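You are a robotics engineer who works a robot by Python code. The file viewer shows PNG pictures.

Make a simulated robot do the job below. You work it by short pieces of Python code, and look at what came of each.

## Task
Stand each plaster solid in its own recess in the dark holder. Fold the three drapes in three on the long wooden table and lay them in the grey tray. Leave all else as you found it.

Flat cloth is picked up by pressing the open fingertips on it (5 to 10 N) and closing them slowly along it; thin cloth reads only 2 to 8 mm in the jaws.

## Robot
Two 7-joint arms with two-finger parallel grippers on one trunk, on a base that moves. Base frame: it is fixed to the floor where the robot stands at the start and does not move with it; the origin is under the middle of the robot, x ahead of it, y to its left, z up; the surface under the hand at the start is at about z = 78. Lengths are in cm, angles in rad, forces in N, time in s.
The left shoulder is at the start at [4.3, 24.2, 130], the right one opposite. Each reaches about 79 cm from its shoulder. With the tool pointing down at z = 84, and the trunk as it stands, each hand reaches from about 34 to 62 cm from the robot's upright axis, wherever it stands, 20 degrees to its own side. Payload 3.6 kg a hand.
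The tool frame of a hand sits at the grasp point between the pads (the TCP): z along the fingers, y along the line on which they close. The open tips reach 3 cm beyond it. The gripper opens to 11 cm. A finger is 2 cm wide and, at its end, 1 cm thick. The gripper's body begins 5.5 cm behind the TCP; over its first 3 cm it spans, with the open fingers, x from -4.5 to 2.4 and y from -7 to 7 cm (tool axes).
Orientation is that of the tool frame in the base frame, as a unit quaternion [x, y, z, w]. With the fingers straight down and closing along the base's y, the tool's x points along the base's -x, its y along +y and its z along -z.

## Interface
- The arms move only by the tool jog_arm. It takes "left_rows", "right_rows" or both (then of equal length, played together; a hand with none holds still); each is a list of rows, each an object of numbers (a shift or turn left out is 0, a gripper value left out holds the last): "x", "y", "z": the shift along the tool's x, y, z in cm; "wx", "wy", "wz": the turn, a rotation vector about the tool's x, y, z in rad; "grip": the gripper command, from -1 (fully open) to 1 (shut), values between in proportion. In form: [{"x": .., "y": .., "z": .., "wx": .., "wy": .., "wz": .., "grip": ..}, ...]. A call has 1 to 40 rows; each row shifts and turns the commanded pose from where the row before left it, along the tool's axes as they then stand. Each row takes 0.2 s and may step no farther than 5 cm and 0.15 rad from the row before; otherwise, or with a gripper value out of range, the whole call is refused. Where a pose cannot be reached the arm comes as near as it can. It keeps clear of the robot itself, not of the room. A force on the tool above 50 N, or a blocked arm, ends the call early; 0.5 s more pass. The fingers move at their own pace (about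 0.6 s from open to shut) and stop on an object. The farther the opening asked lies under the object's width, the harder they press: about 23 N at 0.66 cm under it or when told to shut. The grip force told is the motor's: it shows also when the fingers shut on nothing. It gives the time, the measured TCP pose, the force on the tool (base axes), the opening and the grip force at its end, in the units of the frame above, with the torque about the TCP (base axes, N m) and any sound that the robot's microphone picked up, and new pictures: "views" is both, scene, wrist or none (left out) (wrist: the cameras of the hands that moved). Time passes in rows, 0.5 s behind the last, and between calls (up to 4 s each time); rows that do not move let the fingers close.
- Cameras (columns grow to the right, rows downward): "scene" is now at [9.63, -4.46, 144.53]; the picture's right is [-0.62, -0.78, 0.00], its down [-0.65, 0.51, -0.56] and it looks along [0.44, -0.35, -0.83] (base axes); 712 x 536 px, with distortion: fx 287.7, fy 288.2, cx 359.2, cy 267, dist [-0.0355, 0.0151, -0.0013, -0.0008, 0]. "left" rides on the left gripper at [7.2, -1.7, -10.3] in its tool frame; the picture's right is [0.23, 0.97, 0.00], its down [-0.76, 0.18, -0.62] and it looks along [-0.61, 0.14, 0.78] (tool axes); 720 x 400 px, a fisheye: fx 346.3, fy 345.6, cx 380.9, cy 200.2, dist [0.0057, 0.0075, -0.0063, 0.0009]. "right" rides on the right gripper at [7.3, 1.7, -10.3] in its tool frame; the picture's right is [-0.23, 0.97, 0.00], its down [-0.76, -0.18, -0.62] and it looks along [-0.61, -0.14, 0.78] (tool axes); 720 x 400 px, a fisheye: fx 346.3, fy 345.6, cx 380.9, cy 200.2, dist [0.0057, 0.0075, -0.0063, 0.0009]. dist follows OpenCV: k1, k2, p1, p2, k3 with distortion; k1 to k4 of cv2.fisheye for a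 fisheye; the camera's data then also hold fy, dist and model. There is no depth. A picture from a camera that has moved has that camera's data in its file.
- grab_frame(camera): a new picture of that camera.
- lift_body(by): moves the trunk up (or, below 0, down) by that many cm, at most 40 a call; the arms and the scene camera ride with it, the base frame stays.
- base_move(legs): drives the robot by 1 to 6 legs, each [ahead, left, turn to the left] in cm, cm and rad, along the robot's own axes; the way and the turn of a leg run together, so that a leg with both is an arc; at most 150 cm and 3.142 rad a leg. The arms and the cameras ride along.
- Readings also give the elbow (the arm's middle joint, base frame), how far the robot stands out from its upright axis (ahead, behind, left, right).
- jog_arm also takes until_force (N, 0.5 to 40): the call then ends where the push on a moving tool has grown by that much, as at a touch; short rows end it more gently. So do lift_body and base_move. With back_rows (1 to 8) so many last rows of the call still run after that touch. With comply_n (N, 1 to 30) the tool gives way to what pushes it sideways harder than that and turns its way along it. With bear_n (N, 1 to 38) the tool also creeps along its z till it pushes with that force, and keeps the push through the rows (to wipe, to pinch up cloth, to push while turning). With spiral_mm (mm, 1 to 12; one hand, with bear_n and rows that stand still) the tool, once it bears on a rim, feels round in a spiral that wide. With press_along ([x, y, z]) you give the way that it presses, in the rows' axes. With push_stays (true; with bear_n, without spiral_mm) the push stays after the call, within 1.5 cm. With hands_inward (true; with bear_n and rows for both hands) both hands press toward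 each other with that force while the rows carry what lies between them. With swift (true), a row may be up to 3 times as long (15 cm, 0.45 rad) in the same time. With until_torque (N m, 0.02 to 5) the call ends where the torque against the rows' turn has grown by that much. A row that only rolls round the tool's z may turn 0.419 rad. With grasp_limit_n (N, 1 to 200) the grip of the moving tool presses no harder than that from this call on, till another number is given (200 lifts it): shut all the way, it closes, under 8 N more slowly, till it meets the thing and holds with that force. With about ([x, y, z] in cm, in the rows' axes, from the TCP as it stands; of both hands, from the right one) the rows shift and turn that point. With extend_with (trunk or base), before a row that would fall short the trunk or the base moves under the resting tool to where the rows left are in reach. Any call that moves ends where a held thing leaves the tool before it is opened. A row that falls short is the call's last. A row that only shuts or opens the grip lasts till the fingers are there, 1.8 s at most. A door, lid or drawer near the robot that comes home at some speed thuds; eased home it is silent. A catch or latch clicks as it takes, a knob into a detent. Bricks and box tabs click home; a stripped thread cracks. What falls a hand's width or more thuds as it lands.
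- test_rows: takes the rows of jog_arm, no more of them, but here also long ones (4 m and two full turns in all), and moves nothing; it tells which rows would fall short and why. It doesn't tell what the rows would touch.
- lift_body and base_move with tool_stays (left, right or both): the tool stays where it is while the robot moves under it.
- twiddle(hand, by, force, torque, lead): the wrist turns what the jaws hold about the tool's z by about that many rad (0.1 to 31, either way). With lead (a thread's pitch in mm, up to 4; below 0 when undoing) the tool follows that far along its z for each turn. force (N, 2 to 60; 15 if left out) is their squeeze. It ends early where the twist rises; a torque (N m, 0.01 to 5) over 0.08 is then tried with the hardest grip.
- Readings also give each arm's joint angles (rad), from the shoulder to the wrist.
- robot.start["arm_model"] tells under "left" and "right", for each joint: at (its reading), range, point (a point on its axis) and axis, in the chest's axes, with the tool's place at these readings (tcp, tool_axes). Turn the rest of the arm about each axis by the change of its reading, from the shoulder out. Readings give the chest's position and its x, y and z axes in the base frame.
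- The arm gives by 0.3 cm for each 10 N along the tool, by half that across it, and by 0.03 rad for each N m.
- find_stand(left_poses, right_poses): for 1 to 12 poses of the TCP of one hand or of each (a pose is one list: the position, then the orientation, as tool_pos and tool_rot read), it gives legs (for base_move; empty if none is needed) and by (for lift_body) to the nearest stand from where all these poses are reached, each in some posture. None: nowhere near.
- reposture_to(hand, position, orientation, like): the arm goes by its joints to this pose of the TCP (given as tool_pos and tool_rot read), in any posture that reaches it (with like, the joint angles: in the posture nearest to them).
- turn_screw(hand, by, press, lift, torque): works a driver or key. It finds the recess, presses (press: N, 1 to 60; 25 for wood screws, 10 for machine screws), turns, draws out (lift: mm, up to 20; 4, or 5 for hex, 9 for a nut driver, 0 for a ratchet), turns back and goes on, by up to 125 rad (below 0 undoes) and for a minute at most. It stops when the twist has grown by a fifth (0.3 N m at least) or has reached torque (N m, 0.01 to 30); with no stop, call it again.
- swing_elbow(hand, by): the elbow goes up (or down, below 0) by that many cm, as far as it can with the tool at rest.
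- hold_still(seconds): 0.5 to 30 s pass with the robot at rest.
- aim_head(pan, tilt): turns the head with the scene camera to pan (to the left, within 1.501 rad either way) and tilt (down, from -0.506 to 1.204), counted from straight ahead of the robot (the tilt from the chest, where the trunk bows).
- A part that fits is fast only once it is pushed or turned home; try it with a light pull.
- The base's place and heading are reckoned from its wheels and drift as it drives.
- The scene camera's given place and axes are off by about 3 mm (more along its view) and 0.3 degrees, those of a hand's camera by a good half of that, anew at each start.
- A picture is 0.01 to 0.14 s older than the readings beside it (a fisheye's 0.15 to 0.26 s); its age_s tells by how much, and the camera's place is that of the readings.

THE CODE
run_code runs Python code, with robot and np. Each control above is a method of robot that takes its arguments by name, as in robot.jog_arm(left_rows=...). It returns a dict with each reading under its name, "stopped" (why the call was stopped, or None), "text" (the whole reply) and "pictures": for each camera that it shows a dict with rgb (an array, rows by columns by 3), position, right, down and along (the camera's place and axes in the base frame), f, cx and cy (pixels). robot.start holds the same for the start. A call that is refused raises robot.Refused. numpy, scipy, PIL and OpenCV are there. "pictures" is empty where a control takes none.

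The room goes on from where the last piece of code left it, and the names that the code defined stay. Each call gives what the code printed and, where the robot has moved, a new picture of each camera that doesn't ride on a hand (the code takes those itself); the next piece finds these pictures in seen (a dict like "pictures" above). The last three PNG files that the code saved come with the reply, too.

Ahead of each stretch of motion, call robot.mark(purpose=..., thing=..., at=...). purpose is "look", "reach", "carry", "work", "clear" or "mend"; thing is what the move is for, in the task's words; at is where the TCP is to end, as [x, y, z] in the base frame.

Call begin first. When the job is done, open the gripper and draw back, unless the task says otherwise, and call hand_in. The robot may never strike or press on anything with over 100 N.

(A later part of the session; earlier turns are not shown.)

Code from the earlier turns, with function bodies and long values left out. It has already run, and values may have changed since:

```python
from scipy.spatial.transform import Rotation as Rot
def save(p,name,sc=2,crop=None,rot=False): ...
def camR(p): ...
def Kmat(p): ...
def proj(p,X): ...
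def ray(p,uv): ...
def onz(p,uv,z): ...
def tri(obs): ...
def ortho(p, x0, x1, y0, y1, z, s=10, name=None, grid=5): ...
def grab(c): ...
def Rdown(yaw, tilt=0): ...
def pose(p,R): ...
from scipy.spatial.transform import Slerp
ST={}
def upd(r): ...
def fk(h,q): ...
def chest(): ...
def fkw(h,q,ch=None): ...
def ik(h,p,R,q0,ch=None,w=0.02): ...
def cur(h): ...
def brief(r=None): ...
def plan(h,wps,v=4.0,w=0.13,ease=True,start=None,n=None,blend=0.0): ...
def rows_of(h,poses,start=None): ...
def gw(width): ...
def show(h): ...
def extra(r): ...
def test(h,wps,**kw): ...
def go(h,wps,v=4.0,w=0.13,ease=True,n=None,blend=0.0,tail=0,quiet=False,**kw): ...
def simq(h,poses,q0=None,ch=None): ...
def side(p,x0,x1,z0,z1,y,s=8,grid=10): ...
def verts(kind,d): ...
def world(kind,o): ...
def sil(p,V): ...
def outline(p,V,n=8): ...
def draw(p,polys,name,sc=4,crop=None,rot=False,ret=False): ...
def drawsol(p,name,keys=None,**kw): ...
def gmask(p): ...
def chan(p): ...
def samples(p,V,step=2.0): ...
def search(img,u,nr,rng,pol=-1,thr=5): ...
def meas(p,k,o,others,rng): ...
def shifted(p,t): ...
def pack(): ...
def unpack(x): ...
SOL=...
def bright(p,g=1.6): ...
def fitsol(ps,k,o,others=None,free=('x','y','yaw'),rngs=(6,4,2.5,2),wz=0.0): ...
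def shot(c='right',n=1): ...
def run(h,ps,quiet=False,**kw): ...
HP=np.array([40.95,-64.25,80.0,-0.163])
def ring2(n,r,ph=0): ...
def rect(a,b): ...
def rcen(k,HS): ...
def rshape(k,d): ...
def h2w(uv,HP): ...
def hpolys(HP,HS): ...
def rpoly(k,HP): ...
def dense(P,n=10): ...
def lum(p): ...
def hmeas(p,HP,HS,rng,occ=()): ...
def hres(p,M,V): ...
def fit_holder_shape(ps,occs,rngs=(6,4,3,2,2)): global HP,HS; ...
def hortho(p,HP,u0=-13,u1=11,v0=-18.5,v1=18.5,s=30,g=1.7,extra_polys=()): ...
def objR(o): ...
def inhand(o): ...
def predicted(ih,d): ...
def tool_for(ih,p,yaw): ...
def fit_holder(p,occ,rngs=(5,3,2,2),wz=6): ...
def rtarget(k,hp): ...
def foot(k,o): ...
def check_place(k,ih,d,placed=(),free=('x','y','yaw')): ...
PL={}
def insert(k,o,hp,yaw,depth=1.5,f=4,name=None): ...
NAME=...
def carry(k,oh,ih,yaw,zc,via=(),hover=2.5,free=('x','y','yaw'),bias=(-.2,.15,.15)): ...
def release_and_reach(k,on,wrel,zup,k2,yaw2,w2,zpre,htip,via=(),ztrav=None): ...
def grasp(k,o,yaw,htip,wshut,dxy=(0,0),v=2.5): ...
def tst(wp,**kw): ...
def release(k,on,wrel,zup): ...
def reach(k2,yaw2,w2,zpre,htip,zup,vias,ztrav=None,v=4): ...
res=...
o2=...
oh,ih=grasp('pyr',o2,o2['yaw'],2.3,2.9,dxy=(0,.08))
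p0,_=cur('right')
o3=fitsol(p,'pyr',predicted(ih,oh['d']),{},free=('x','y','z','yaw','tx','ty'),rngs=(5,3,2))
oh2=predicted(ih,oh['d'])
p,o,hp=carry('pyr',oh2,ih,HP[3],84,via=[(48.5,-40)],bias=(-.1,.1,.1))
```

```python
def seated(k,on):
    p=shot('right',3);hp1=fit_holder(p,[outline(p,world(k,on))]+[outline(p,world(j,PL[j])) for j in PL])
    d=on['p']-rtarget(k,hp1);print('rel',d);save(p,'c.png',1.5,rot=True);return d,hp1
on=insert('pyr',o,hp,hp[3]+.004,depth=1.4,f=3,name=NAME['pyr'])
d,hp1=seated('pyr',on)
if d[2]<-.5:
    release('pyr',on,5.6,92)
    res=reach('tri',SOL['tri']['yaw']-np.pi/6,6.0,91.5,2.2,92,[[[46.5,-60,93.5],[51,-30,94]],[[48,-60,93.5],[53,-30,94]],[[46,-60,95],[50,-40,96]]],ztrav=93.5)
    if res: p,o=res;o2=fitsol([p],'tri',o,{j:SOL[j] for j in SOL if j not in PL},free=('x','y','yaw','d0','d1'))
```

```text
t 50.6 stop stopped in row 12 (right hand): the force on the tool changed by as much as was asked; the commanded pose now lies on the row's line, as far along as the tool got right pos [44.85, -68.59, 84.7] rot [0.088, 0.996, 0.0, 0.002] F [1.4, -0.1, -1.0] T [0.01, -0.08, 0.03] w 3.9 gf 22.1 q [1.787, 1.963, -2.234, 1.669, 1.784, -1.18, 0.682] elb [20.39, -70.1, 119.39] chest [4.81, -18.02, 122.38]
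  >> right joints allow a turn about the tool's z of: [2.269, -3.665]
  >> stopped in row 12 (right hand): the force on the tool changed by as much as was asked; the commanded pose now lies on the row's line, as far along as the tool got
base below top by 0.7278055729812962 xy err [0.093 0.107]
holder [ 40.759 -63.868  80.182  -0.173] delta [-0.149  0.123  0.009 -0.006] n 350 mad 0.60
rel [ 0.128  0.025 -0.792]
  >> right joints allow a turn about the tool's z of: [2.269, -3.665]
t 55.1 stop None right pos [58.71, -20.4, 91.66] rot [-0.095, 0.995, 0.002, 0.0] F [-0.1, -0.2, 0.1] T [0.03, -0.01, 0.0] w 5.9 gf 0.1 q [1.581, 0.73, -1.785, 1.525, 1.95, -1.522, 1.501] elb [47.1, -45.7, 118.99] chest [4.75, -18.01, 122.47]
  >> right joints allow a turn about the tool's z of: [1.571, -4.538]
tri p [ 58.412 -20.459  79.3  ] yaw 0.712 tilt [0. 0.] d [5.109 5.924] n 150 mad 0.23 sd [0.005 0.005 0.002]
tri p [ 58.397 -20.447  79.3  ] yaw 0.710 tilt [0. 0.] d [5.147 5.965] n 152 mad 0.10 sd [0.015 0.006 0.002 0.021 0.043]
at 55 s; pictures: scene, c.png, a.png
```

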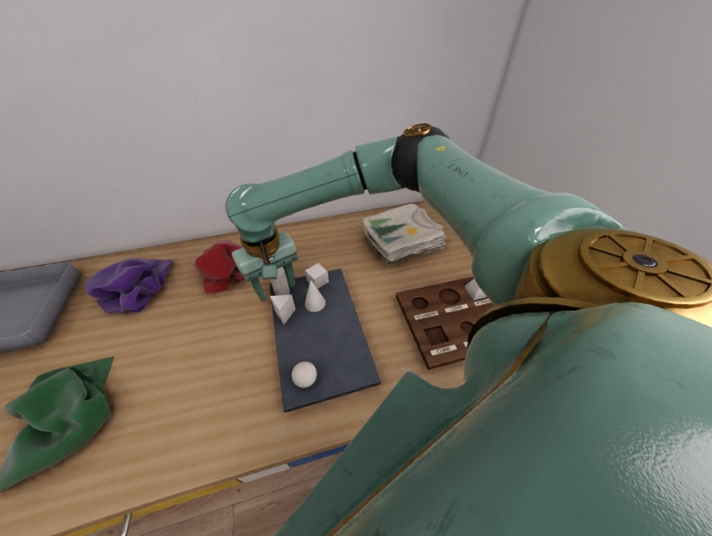

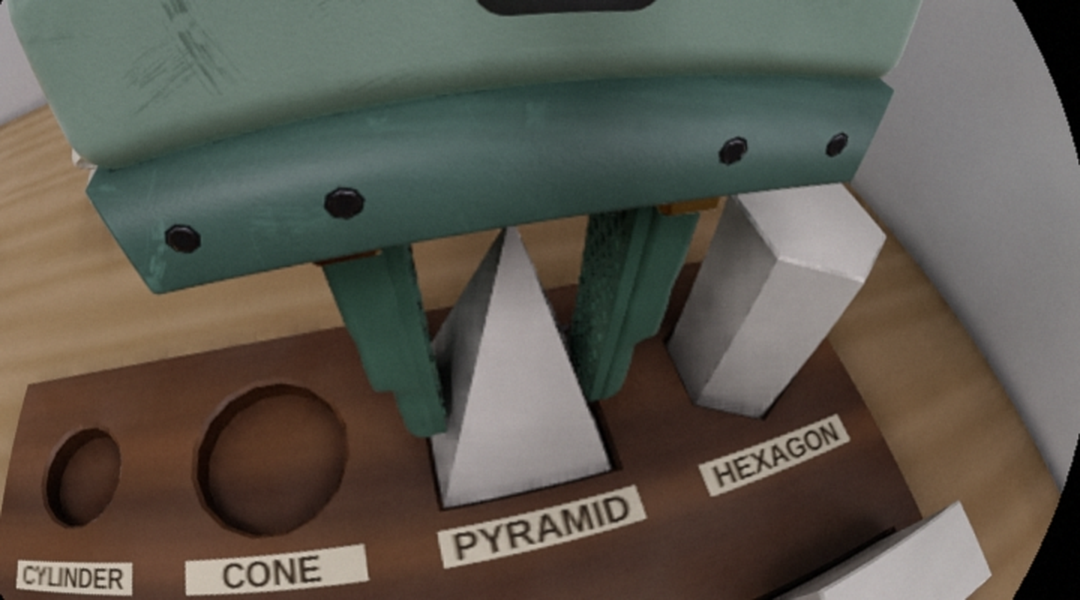

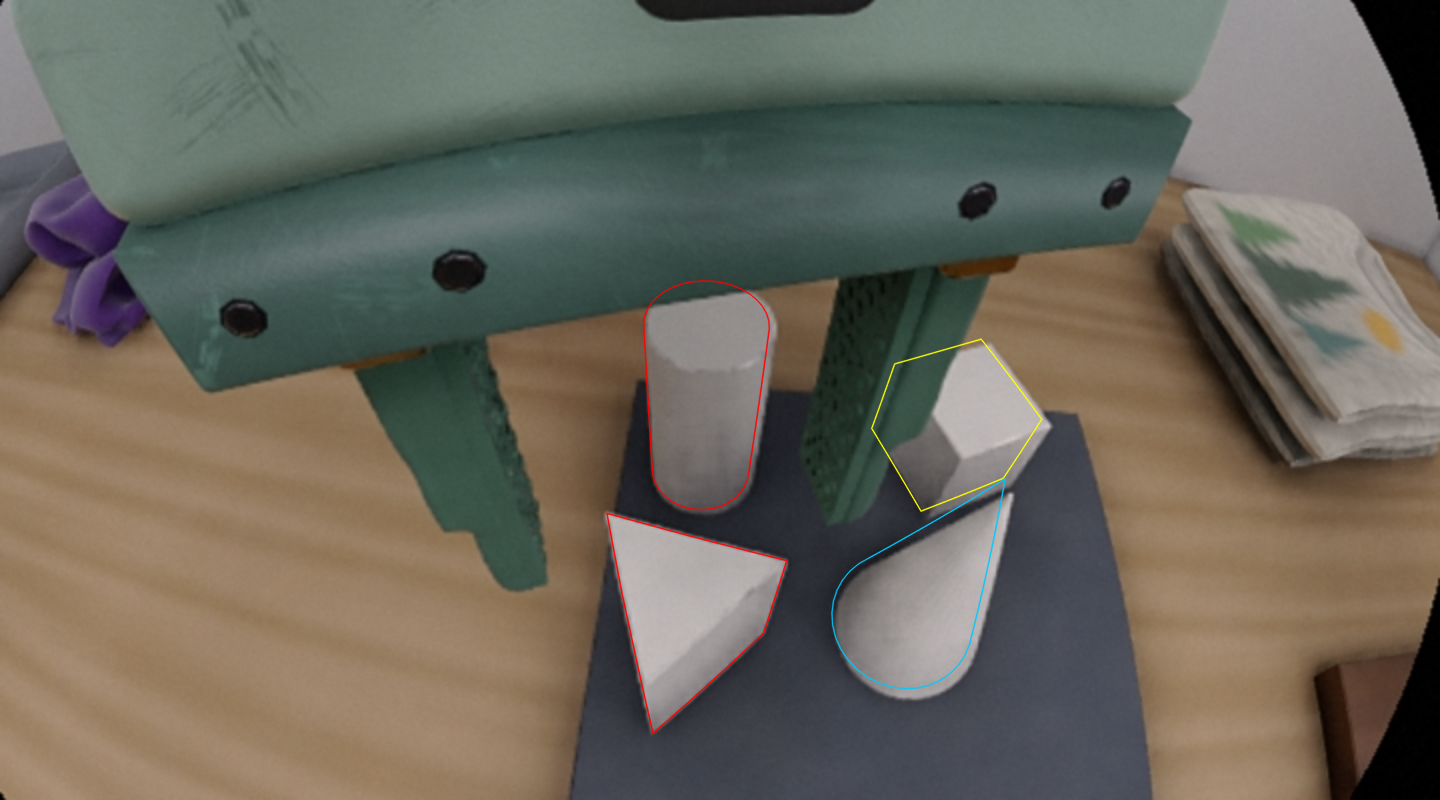

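```python
rest={j:SOL[j] for j in SOL if j not in PL}
for k in('cone','cyl','cube'):
    SOL[k]=fitsol([p],k,dict(SOL[k],p=SOL[k]['p']+[-.3,-.1,0]),rest,rngs=(6,4,2))
    fitsol([p],k,SOL[k],rest,free=('x','y','yaw','d0','d1'),rngs=(3,2))
yt=o2['yaw']-np.pi/6;dv=np.array([np.cos(yt-np.pi/2),np.sin(yt-np.pi/2)])
oh,ih=grasp('tri',o2,yt,2.2,3.4,dxy=dv*(0.74-0.08))
```

```text
cone p [ 58.7   -28.549  79.3  ] yaw 0.001 tilt [0. 0.] d [5.279 9.342] n 136 mad 0.43 sd [0.007 0.008]
cone p [ 58.716 -28.558  79.3  ] yaw 0.001 tilt [0. 0.] d [5.36  9.377] n 141 mad 0.08 sd [0.006 0.007 0.01  0.031]
cyl p [ 65.644 -21.696  79.3  ] yaw 0.001 tilt [0. 0.] d [3.782 8.   ] n 107 mad 0.76 sd [0.014 0.01 ]
cyl p [ 65.743 -21.697  79.3  ] yaw 0.001 tilt [0. 0.] d [3.923 8.069] n 114 mad 0.16 sd [0.015 0.005 0.012 0.031]
cube p [ 65.696 -31.78   79.3  ] yaw 0.279 tilt [0. 0.] d [4.244 4.066] n 62 mad 0.22 sd [0.016 0.012 0.009]
cube p [ 65.646 -31.681  79.3  ] yaw 0.280 tilt [0. 0.] d [4.305 4.175] n 63 mad 0.04 sd [0.034 0.015 0.007 0.032 0.043]
t 57.4 stop None right pos [58.55, -21.14, 84.51] rot [-0.094, 0.996, 0.002, 0.0] F [0.0, 0.0, 0.0] T [-0.01, 0.0, 0.0] w 4.29 gf 20.1 q [1.431, 0.695, -1.785, 1.424, 1.812, -1.381, 1.417] elb [46.6, -44.9, 115.12] chest [4.76, -18.0, 122.47]
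  >> right joints allow a turn about the tool's z of: [1.571, -4.363]
tri p [ 58.548 -20.478  79.3  ] yaw 0.708 tilt [0. 0.] d [5.147 5.965] n 81 mad 0.10 sd [0.007 0.007 0.003]
inhand [-0.12   0.63   5.213]
at 57 s; pictures: scene, c.png
```

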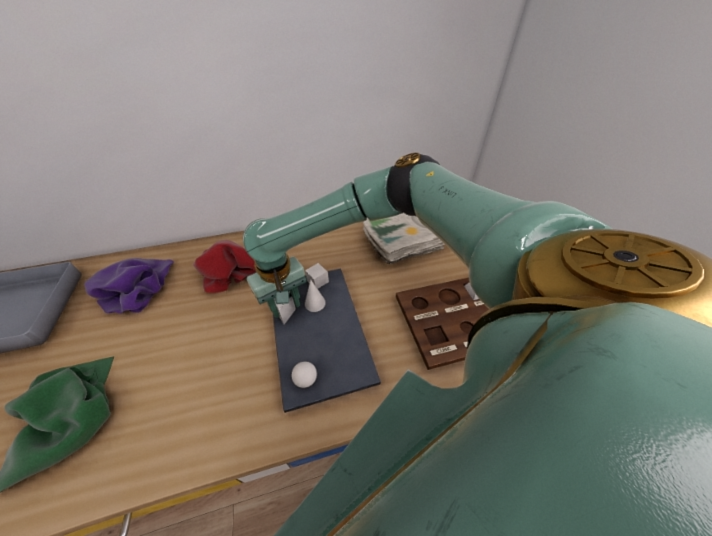

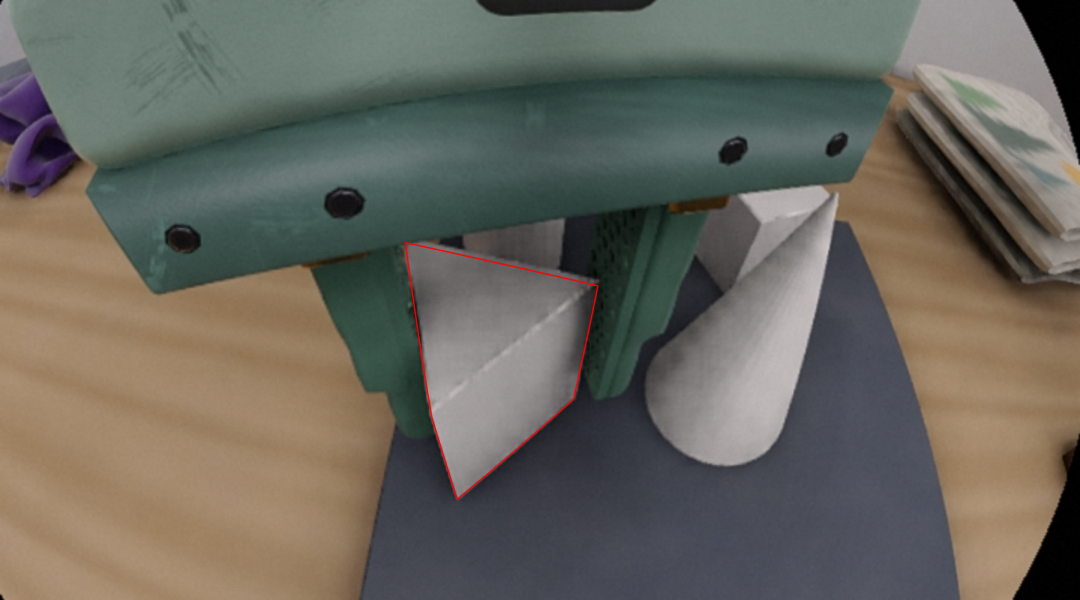

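```python
assert 4.0<ST['right_gripper_width']<4.6
def carry(k,oh,ih,yaw,zc,via=(),hover=2.5,free=('x','y','yaw'),bias=(-.1,.1,.1)):
    t=rtarget(k,HP)+bias;Tp,Rp=tool_for(ih,t+[0,0,hover],yaw);p0,R0_=cur('right');dz=p0[2]-oh['p'][2];zt=zc+dz
    def un(d): d=np.r_[d[:2],0];return d/np.linalg.norm(d)
    d0=un(np.array(via[0][:2])-p0[:2]);d1=un(Tp[:2]-np.array(via[-1][:2]))
    wp=[(np.r_[p0[:2],zt-1.5],None),(np.r_[p0[:2],zt]+2*d0,None)]+[(np.r_[v[:2],zt],None) for v in via]+[(np.r_[Tp[:2],max(zt,Tp[2]+1.2)]-2*d1,Rp),(np.r_[Tp[:2],max(zt-2,Tp[2]+.6)],Rp),(Tp,Rp)]
    P=np.array([w[0] for w in wp]);cum=np.r_[0,np.cumsum(np.linalg.norm(np.diff(P[1:-2],axis=0),axis=1))];sl=Slerp([0,cum[-1]],Rot.concatenate([R0_,Rp]))
    for i,c in enumerate(cum): wp[1+i]=(wp[1+i][0],sl(c))
    t=robot.test_rows(right_rows=rows_of('right',plan('right',wp+[(Tp-[0,0,4],Rp)],blend=.6)))['text'];assert 'every row' in t,t
    robot.mark(purpose='carry',thing=NAME[k],at=list(Tp-[0,0,hover+.8]))
    go('right',wp,blend=.6)
    return check_place(k,ih,oh['d'],free=free)
p,o,hp=carry('tri',oh,ih,HP[3],84,via=[(50,-24),(47,-38),(40,-56)])
```

```text
t 61.3 stop None right pos [34.72, -67.46, 88.23] rot [0.335, 0.942, 0.0, 0.002] F [-0.1, -0.2, -0.5] T [0.02, 0.0, 0.0] w 4.29 gf 21.2 q [1.539, 2.272, -2.059, 2.028, 1.688, -1.159, 1.223] elb [10.82, -69.9, 123.51] chest [4.76, -18.03, 122.4]
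  >> right joints allow a turn about the tool's z of: [1.745, -4.189]
tri p [ 35.249 -67.141  83.019] yaw -0.174 tilt [-0.004 -0.001] d [5.147 5.965] n 99 mad 0.33 sd [0.005 0.01  0.003]
holder [ 40.744 -63.878  80.149  -0.173] delta [-0.164  0.113 -0.024 -0.006] n 364 mad 0.30
target [ 35.32  -67.089  80.149] object-target [-0.071 -0.051  2.869]
at 61 s; pictures: scene, a.png, b.png
```

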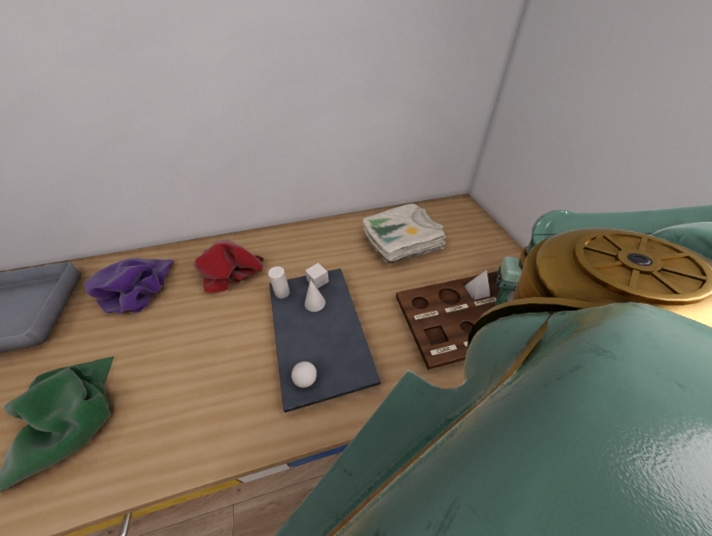

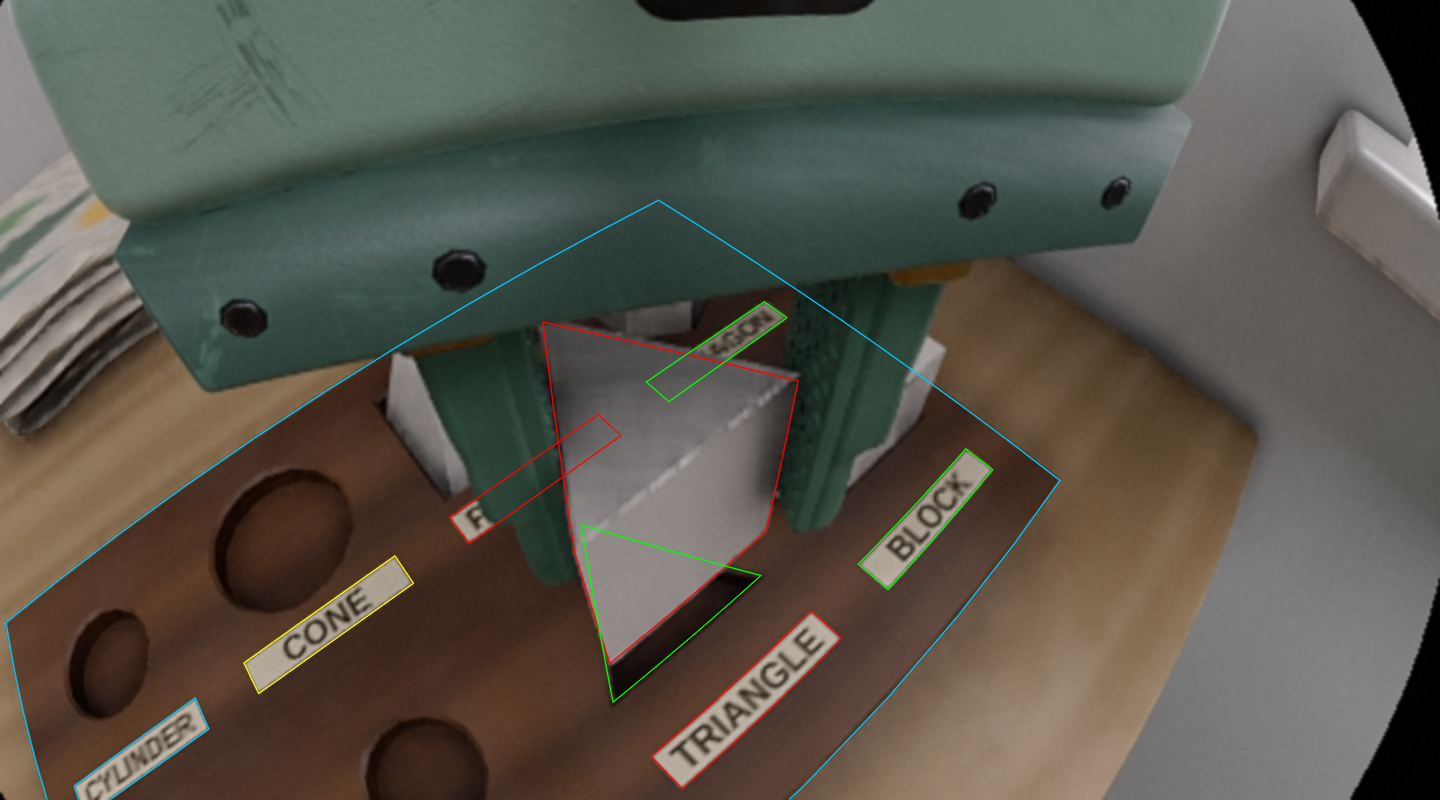

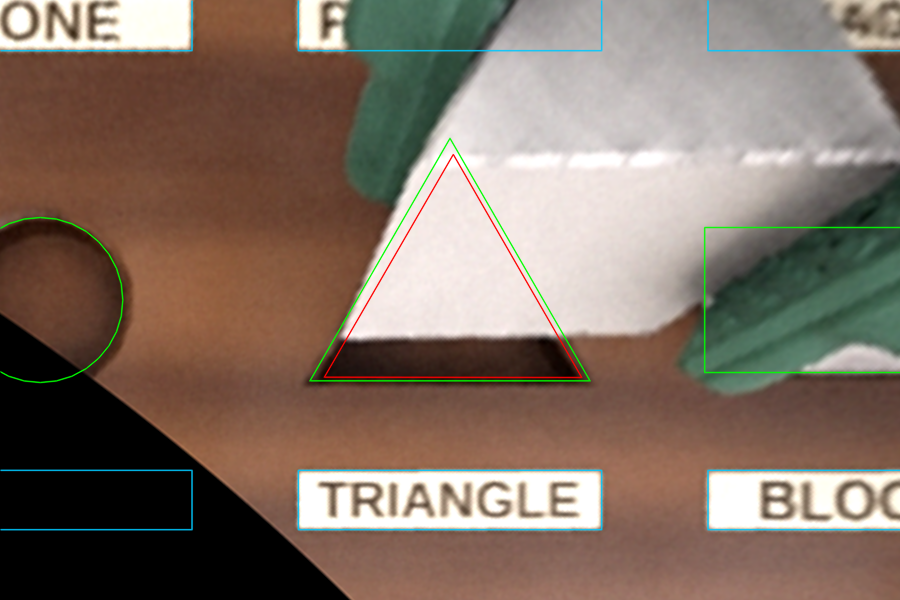

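```python
on=insert('tri',o,hp,hp[3]-.012,depth=1.4,f=3,name=NAME['tri'])
d,hp1=seated('tri',on)
SOL['cone']['d']=[5.36,9.38];SOL['cyl']['d']=[3.92,8.05];SOL['cyl']['p'][0]=65.73;SOL['cube']['d']=[4.3,4.2];SOL['cube']['p'][:2]=[65.65,-31.68]
if d[2]<-.5:
    release('tri',on,5.4,89.5)
    res=reach('cone',0.15,6.2,92.5,2.6,89.5,[[[37,-61,91.5],[47,-47,93]],[[37,-61,91.5],[44,-47,93]],[[38,-61,93],[50,-50,95]]],ztrav=93.7)
    if res: p,o=res
```

```text
t 64.4 stop stopped in row 13 (right hand): the force on the tool changed by as much as was asked; the commanded pose now lies on the row's line, as far along as the tool got right pos [34.89, -67.48, 84.6] rot [0.343, 0.939, -0.001, 0.002] F [0.8, -0.6, 0.0] T [-0.06, 0.0, 0.02] w 4.29 gf 20.6 q [1.606, 2.211, -2.201, 1.957, 1.602, -1.065, 1.237] elb [12.5, -70.2, 121.8] chest [4.77, -18.02, 122.38]
  >> right joints allow a turn about the tool's z of: [1.745, -4.189]
  >> stopped in row 13 (right hand): the force on the tool changed by as much as was asked; the commanded pose now lies on the row's line, as far along as the tool got
base below top by 0.7615713401948341 xy err [ 0.101 -0.09 ]
holder [ 40.742 -63.837  80.148  -0.172] delta [-0.166  0.155 -0.026 -0.006] n 348 mad 0.42
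rel [ 0.101 -0.128 -0.76 ]
  >> right joints allow a turn about the tool's z of: [1.745, -4.189]
t 68.5 stop None right pos [58.72, -28.59, 92.61] rot [-0.077, 0.997, 0.0, -0.001] F [0.4, 0.3, 0.0] T [-0.03, 0.06, 0.0] w 6.19 gf 0.1 q [1.531, 0.976, -1.691, 1.672, 1.929, -1.59, 1.464] elb [44.59, -52.89, 118.79] chest [4.78, -18.0, 122.43]
  >> right joints allow a turn about the tool's z of: [1.571, -4.538]
cone p [ 58.785 -28.321  79.3  ] yaw 0.001 tilt [0. 0.] d [5.36 9.38] n 123 mad 0.09 sd [0.006 0.004]
at 68 s; pictures: scene, c.png, a.png
```

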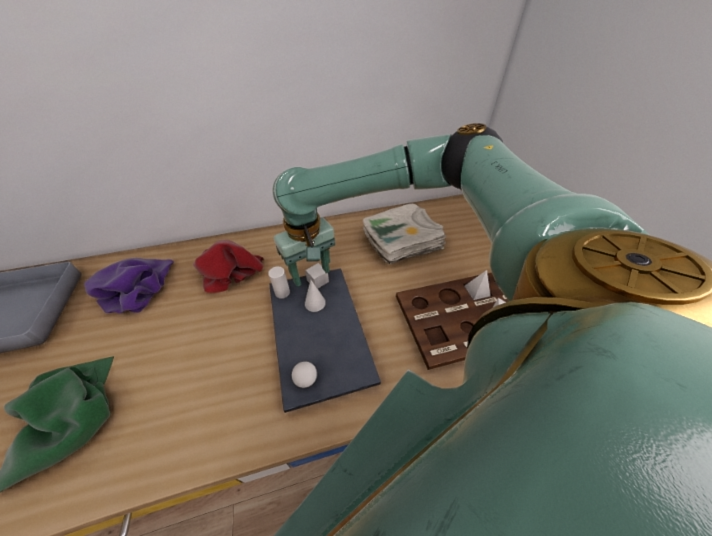

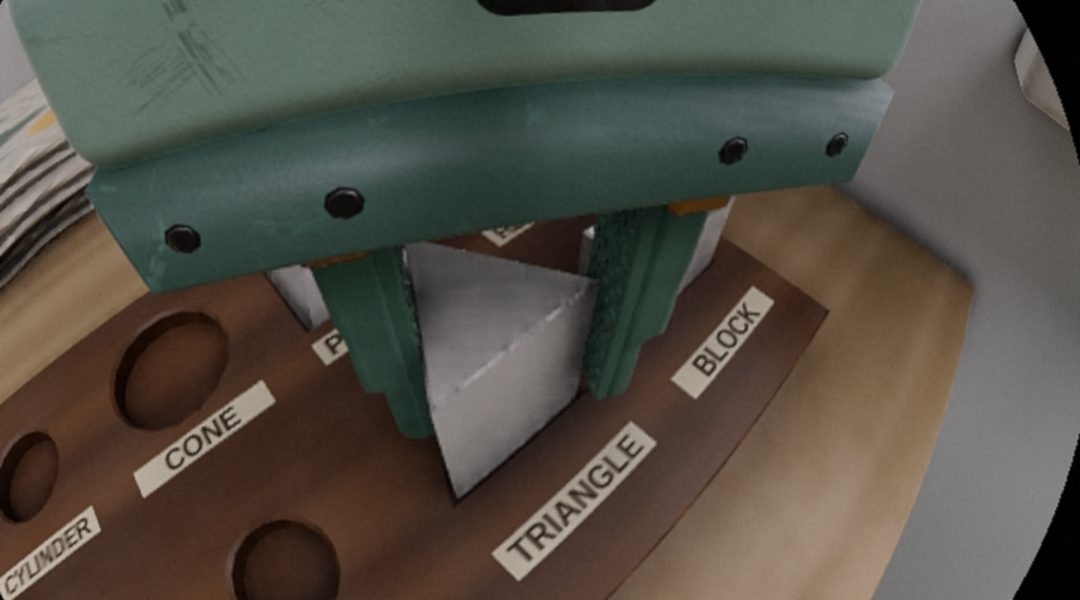

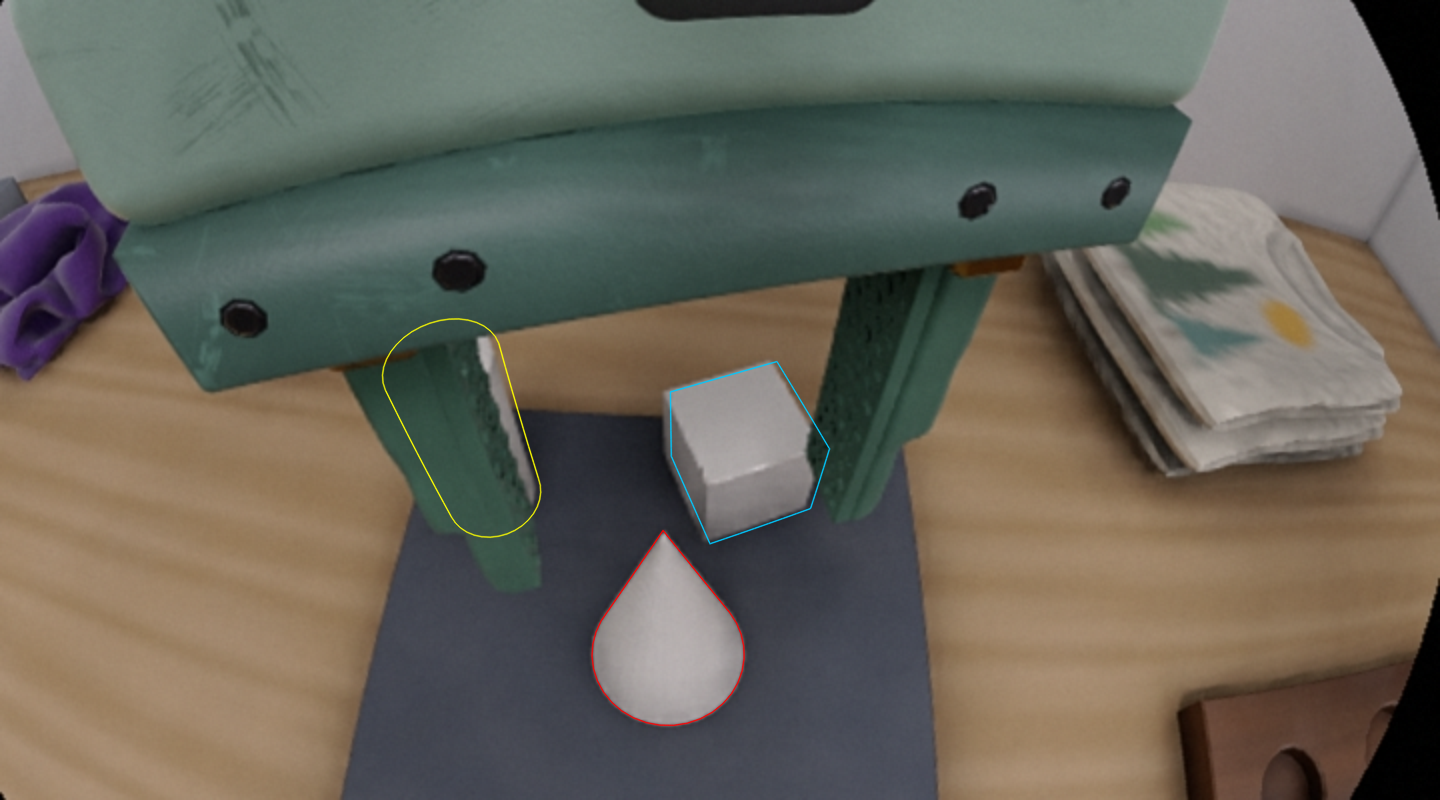

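```python
rest={j:SOL[j] for j in SOL if j not in PL}
SOL['cube']=fitsol([p],'cube',SOL['cube'],rest,rngs=(6,4,2))
oh,ih=grasp('cone',o,0.15,2.6,2.9,dxy=(0,.08))
assert 3.5<ST['right_gripper_width']<4.1
p,o,hp=carry('cone',oh,ih,HP[3],83.5,via=[(53,-42)])
o_t=fitsol(p,'cone',o,{},free=('x','y','z','tx','ty'),rngs=(4,2))
```

```text
cube p [ 65.704 -31.444  79.3  ] yaw 0.282 tilt [0. 0.] d [4.3 4.2] n 108 mad 0.19 sd [0.008 0.007 0.005]
t 70.4 stop None right pos [58.86, -28.22, 84.96] rot [-0.072, 0.997, 0.004, 0.001] F [0.4, -0.3, -0.1] T [0.0, -0.01, -0.01] w 3.72 gf 19.1 q [1.367, 0.902, -1.691, 1.543, 1.773, -1.407, 1.381] elb [44.67, -51.23, 115.09] chest [4.78, -18.01, 122.43]
  >> right joints allow a turn about the tool's z of: [1.571, -4.363]
cone p [ 58.825 -28.32   79.3  ] yaw 0.001 tilt [0. 0.] d [5.36 9.38] n 48 mad 0.17 sd [0.007 0.006]
inhand [ 0.063 -0.138  5.659]
t 73.3 stop None right pos [46.27, -60.63, 88.53] rot [0.011, 1.0, 0.002, 0.001] F [0.1, 0.1, -0.7] T [-0.01, 0.01, -0.01] w 3.72 gf 18.8 q [1.349, 1.869, -1.824, 1.916, 1.782, -1.164, 0.836] elb [23.8, -69.59, 123.5] chest [4.8, -18.0, 122.26]
  >> right joints allow a turn about the tool's z of: [2.094, -3.84]
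cone p [ 46.229 -60.737  82.87 ] yaw -0.165 tilt [-0.004  0.001] d [5.36 9.38] n 75 mad 0.34 sd [0.008 0.005]
holder [ 40.772 -63.973  80.236  -0.172] delta [-0.136  0.018  0.062 -0.006] n 345 mad 0.45
target [ 46.194 -60.758  80.236] object-target [0.035 0.021 2.635]
cone p [ 46.207 -60.749  83.078] yaw -0.165 tilt [-0.016 -0.046] d [5.36 9.38] n 78 mad 0.14 sd [0.013 0.009 0.056 0.001 0.006]
at 73 s; pictures: scene, c.png, a.png, b.png
```

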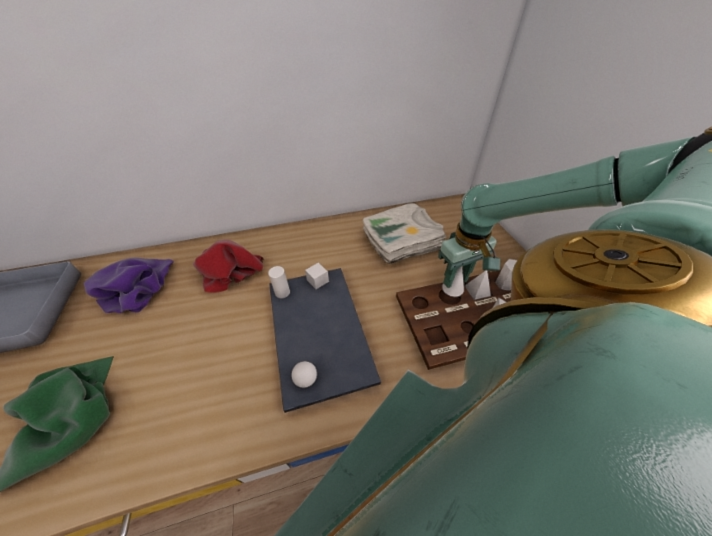

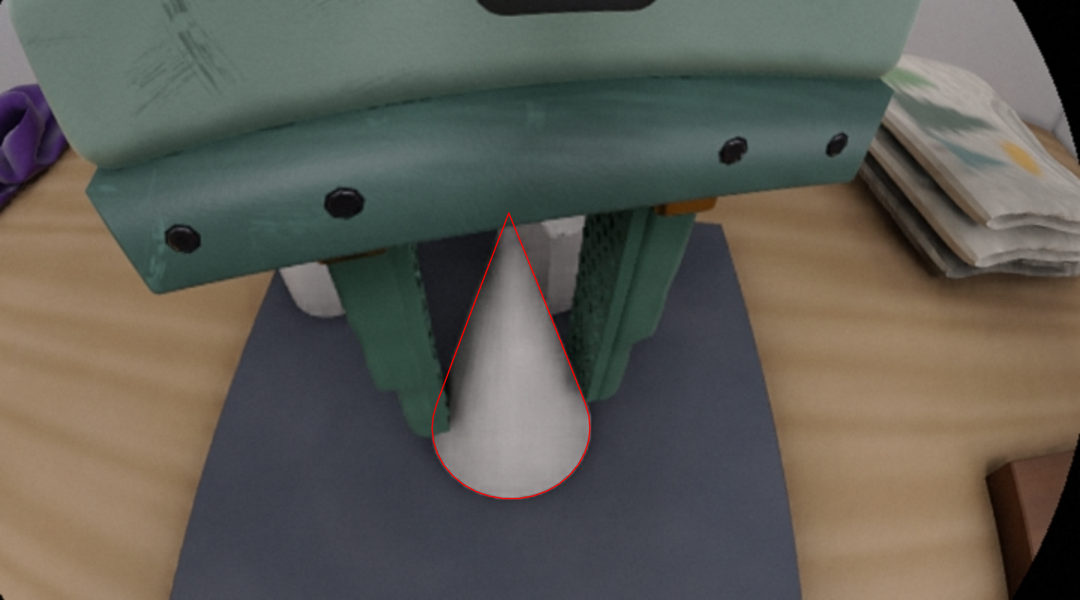

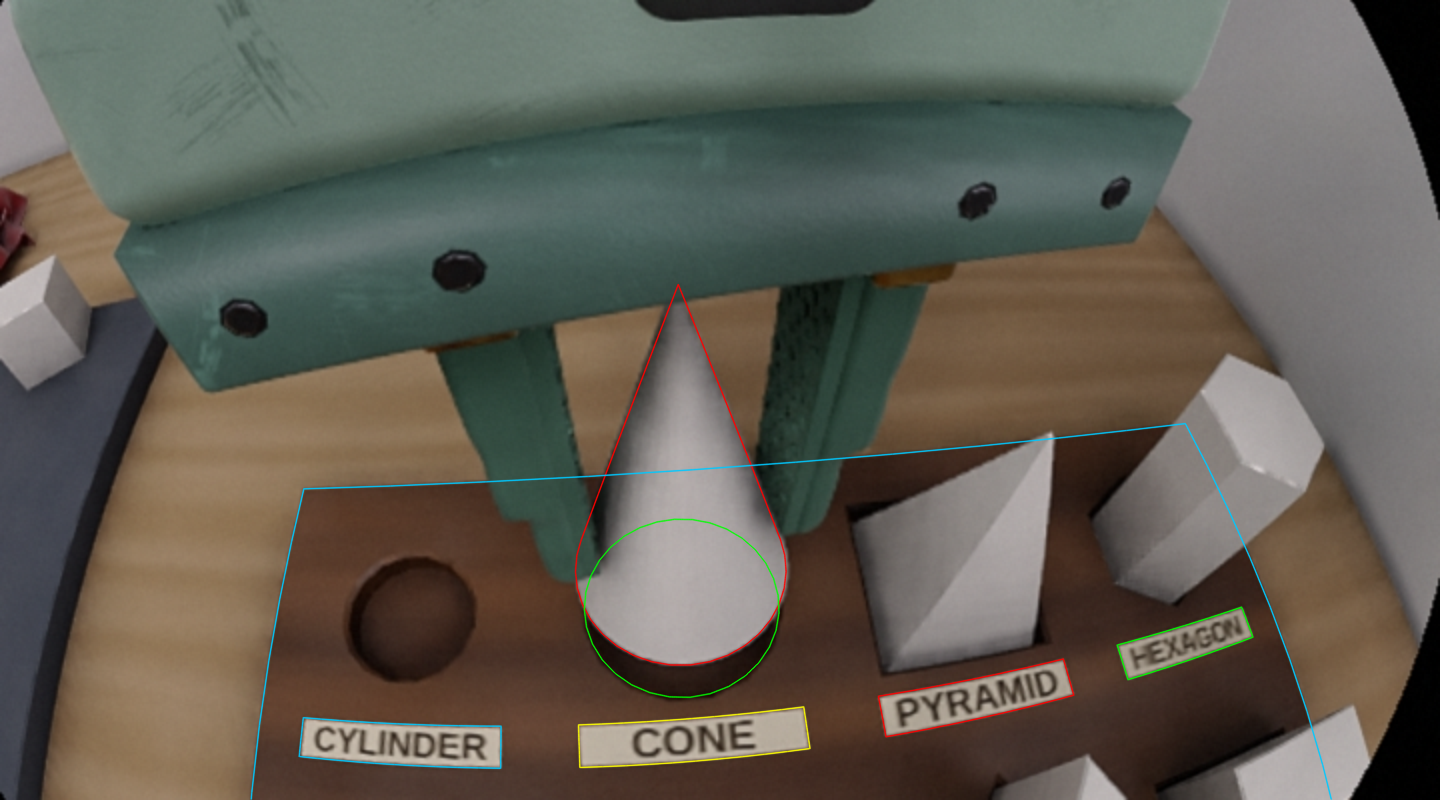

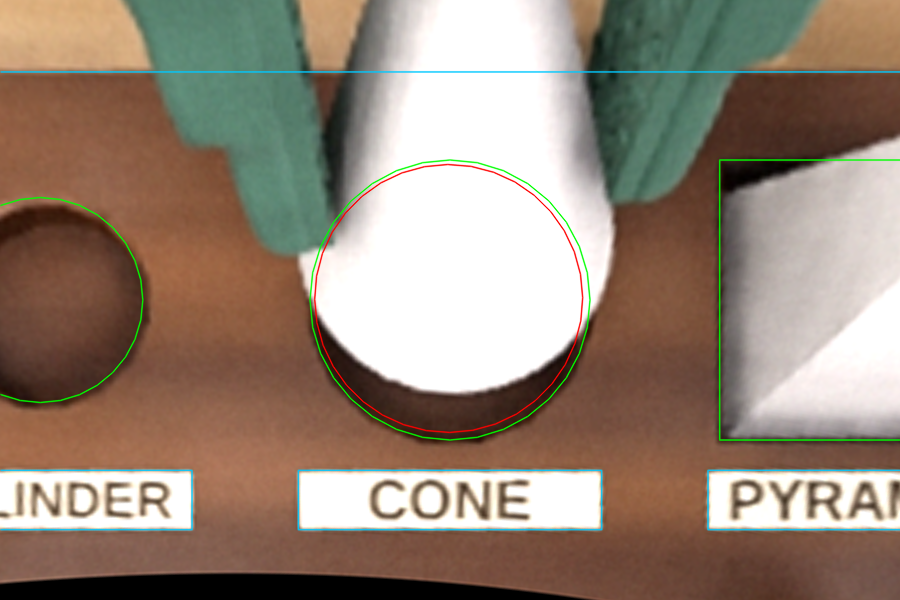

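```python
on=insert('cone',o,hp,o['yaw'],depth=1.4,f=3,name=NAME['cone'])
d,hp1=seated('cone',on)
if d[2]<-.5:
    release('cone',on,5.4,92.7)
    res=reach('ball',0.1,6.8,89,1.6,92.7,[[[47,-54,93.7],[45,-36,92.5]],[[48,-54,93.7],[49,-36,92.5]]],ztrav=91)
    if res:
        p,o=res;o2=fitsol([p],'ball',o,{},free=('x','y','d0'))
```

```text
t 76.0 stop stopped in row 11 (right hand): the force on the tool changed by as much as was asked; the commanded pose now lies on the row's line, as far along as the tool got right pos [46.3, -60.63, 85.29] rot [0.01, 1.0, 0.005, 0.002] F [0.0, -0.1, -0.7] T [0.02, -0.01, 0.0] w 3.72 gf 18.9 q [1.316, 1.805, -1.899, 1.855, 1.728, -1.025, 0.805] elb [25.5, -69.2, 122.81] chest [4.8, -17.99, 122.26]
  >> right joints allow a turn about the tool's z of: [2.094, -3.84]
  >> stopped in row 11 (right hand): the force on the tool changed by as much as was asked; the commanded pose now lies on the row's line, as far along as the tool got
base below top by 0.6057574666151453 xy err [0.077 0.054]
holder [ 40.841 -63.935  80.23   -0.172] delta [-0.067  0.056  0.057 -0.006] n 374 mad 0.58
rel [ 0.007  0.018 -0.601]
  >> right joints allow a turn about the tool's z of: [2.094, -3.84]
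t 79.8 stop None right pos [40.82, -20.49, 88.95] rot [-0.051, 0.999, -0.003, -0.001] F [0.1, -0.1, -0.1] T [0.01, 0.01, 0.0] w 6.81 gf 0.1 q [1.321, 0.806, -1.66, 2.155, 1.686, -1.716, 2.246] elb [45.3, -48.49, 113.4] chest [4.79, -17.99, 122.29]
  >> right joints allow a turn about the tool's z of: [0.698, -5.236]
ball p [ 40.907 -20.461  79.3  ] yaw -0.001 tilt [0. 0.] d [4.95] n 103 mad 0.90 sd [0.01  0.011]
ball p [ 40.918 -20.441  79.3  ] yaw -0.001 tilt [0. 0.] d [5.043] n 101 mad 0.07 sd [0.005 0.004 0.005]
at 80 s; pictures: scene, c.png, a.png
```

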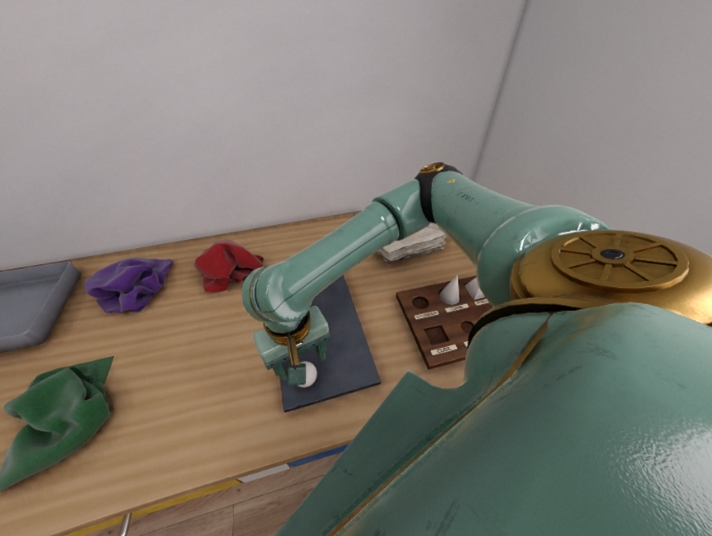

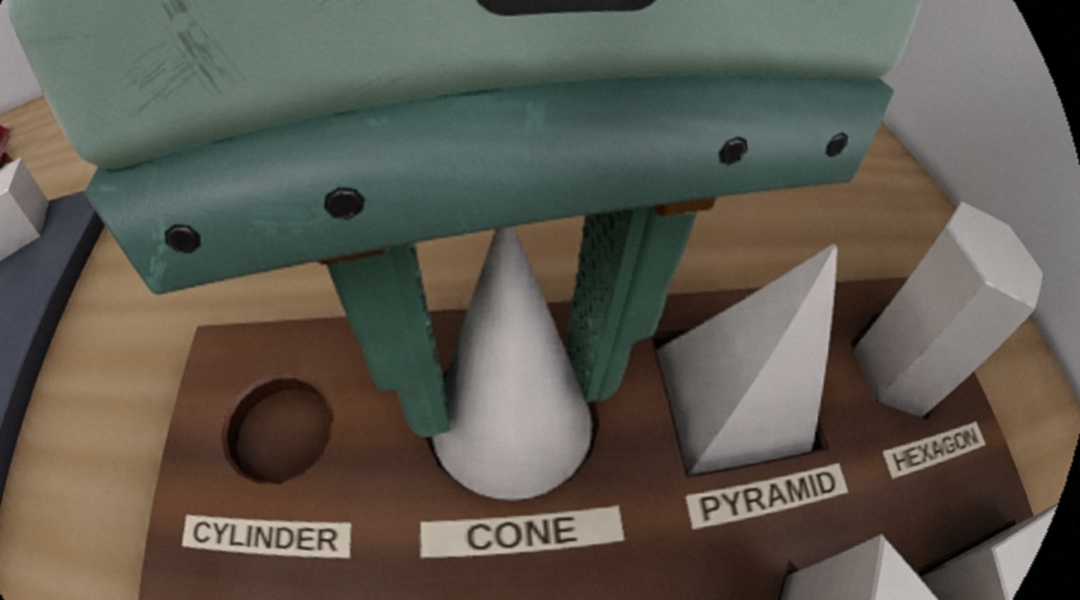

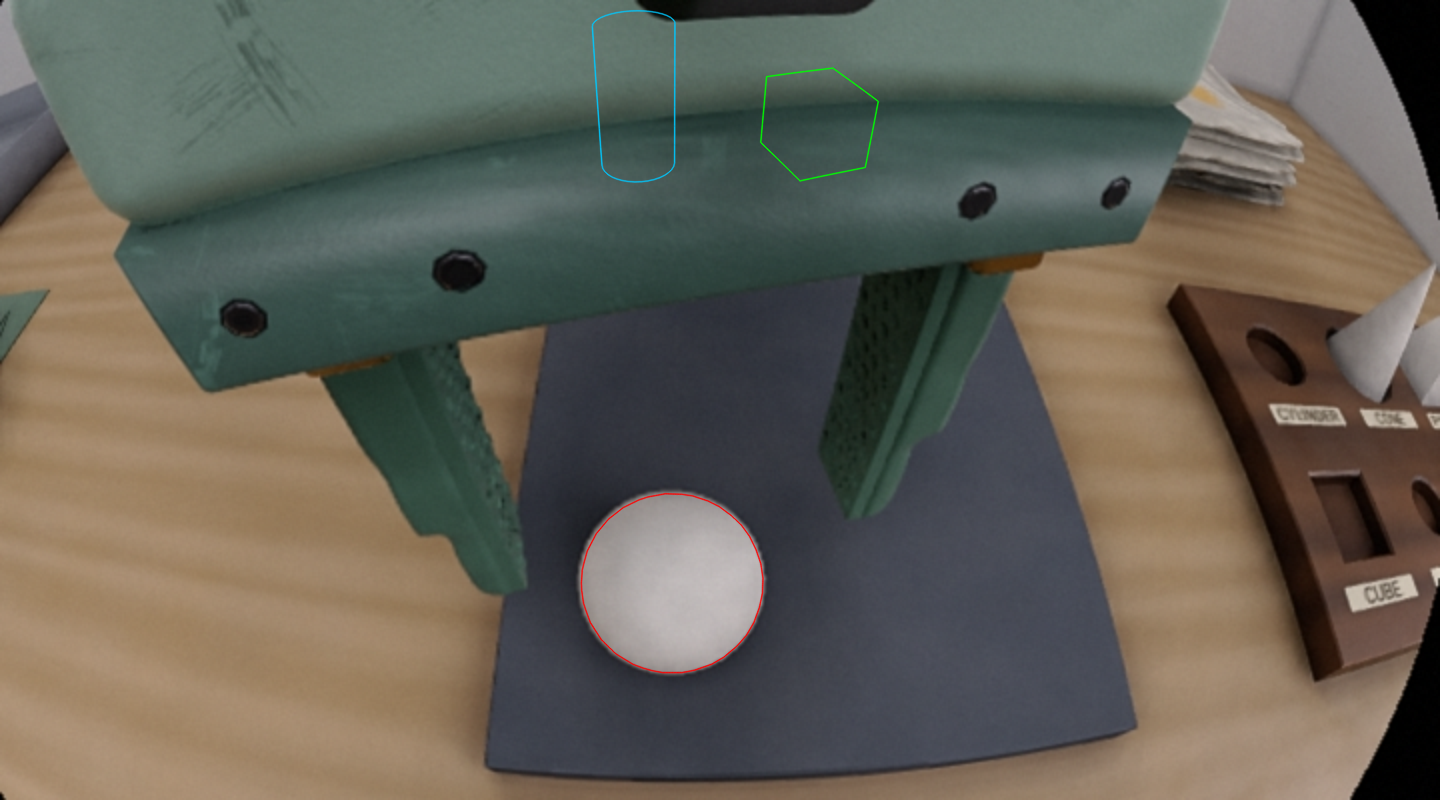

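```python
oh,ih=grasp('ball',o2,0.1,1.6,4.0,dxy=(0,.1))
assert 4.6<ST['right_gripper_width']<5.2
p,o,hp=carry('ball',oh,ih,-0.3,83.3,via=[(44,-34),(42,-48)])
```

```text
t 81.4 stop None right pos [40.92, -20.4, 83.89] rot [-0.051, 0.999, 0.001, 0.001] F [0.0, 0.2, 0.0] T [0.0, 0.02, 0.0] w 4.86 gf 19.4 q [1.203, 0.777, -1.674, 2.056, 1.527, -1.618, 2.171] elb [44.4, -48.21, 110.5] chest [4.8, -17.97, 122.29]
  >> right joints allow a turn about the tool's z of: [0.698, -5.061]
ball p [ 40.898 -20.475  79.3  ] yaw -0.001 tilt [0. 0.] d [5.043] n 75 mad 0.18 sd [0.004 0.005]
inhand [ 0.039 -0.082  4.59 ]
t 84.5 stop None right pos [36.58, -59.0, 87.31] rot [0.1, 0.995, 0.002, -0.001] F [0.1, -0.1, -0.6] T [0.01, 0.02, 0.0] w 4.86 gf 19.2 q [1.094, 2.026, -1.848, 2.211, 1.48, -0.897, 1.152] elb [20.11, -69.81, 127.6] chest [4.81, -17.99, 122.21]
  >> right joints allow a turn about the tool's z of: [1.745, -4.189]
ball p [ 36.515 -59.055  82.72 ] yaw -0.303 tilt [0.003 0.004] d [5.043] n 66 mad 0.15 sd [0.004 0.005]
holder [ 40.775 -64.057  80.222  -0.17 ] delta [-0.133 -0.066  0.048 -0.003] n 424 mad 0.38
target [ 36.746 -59.21   80.222] object-target [-0.23   0.155  2.498]
at 84 s; pictures: scene, c.png, a.png, b.png
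```

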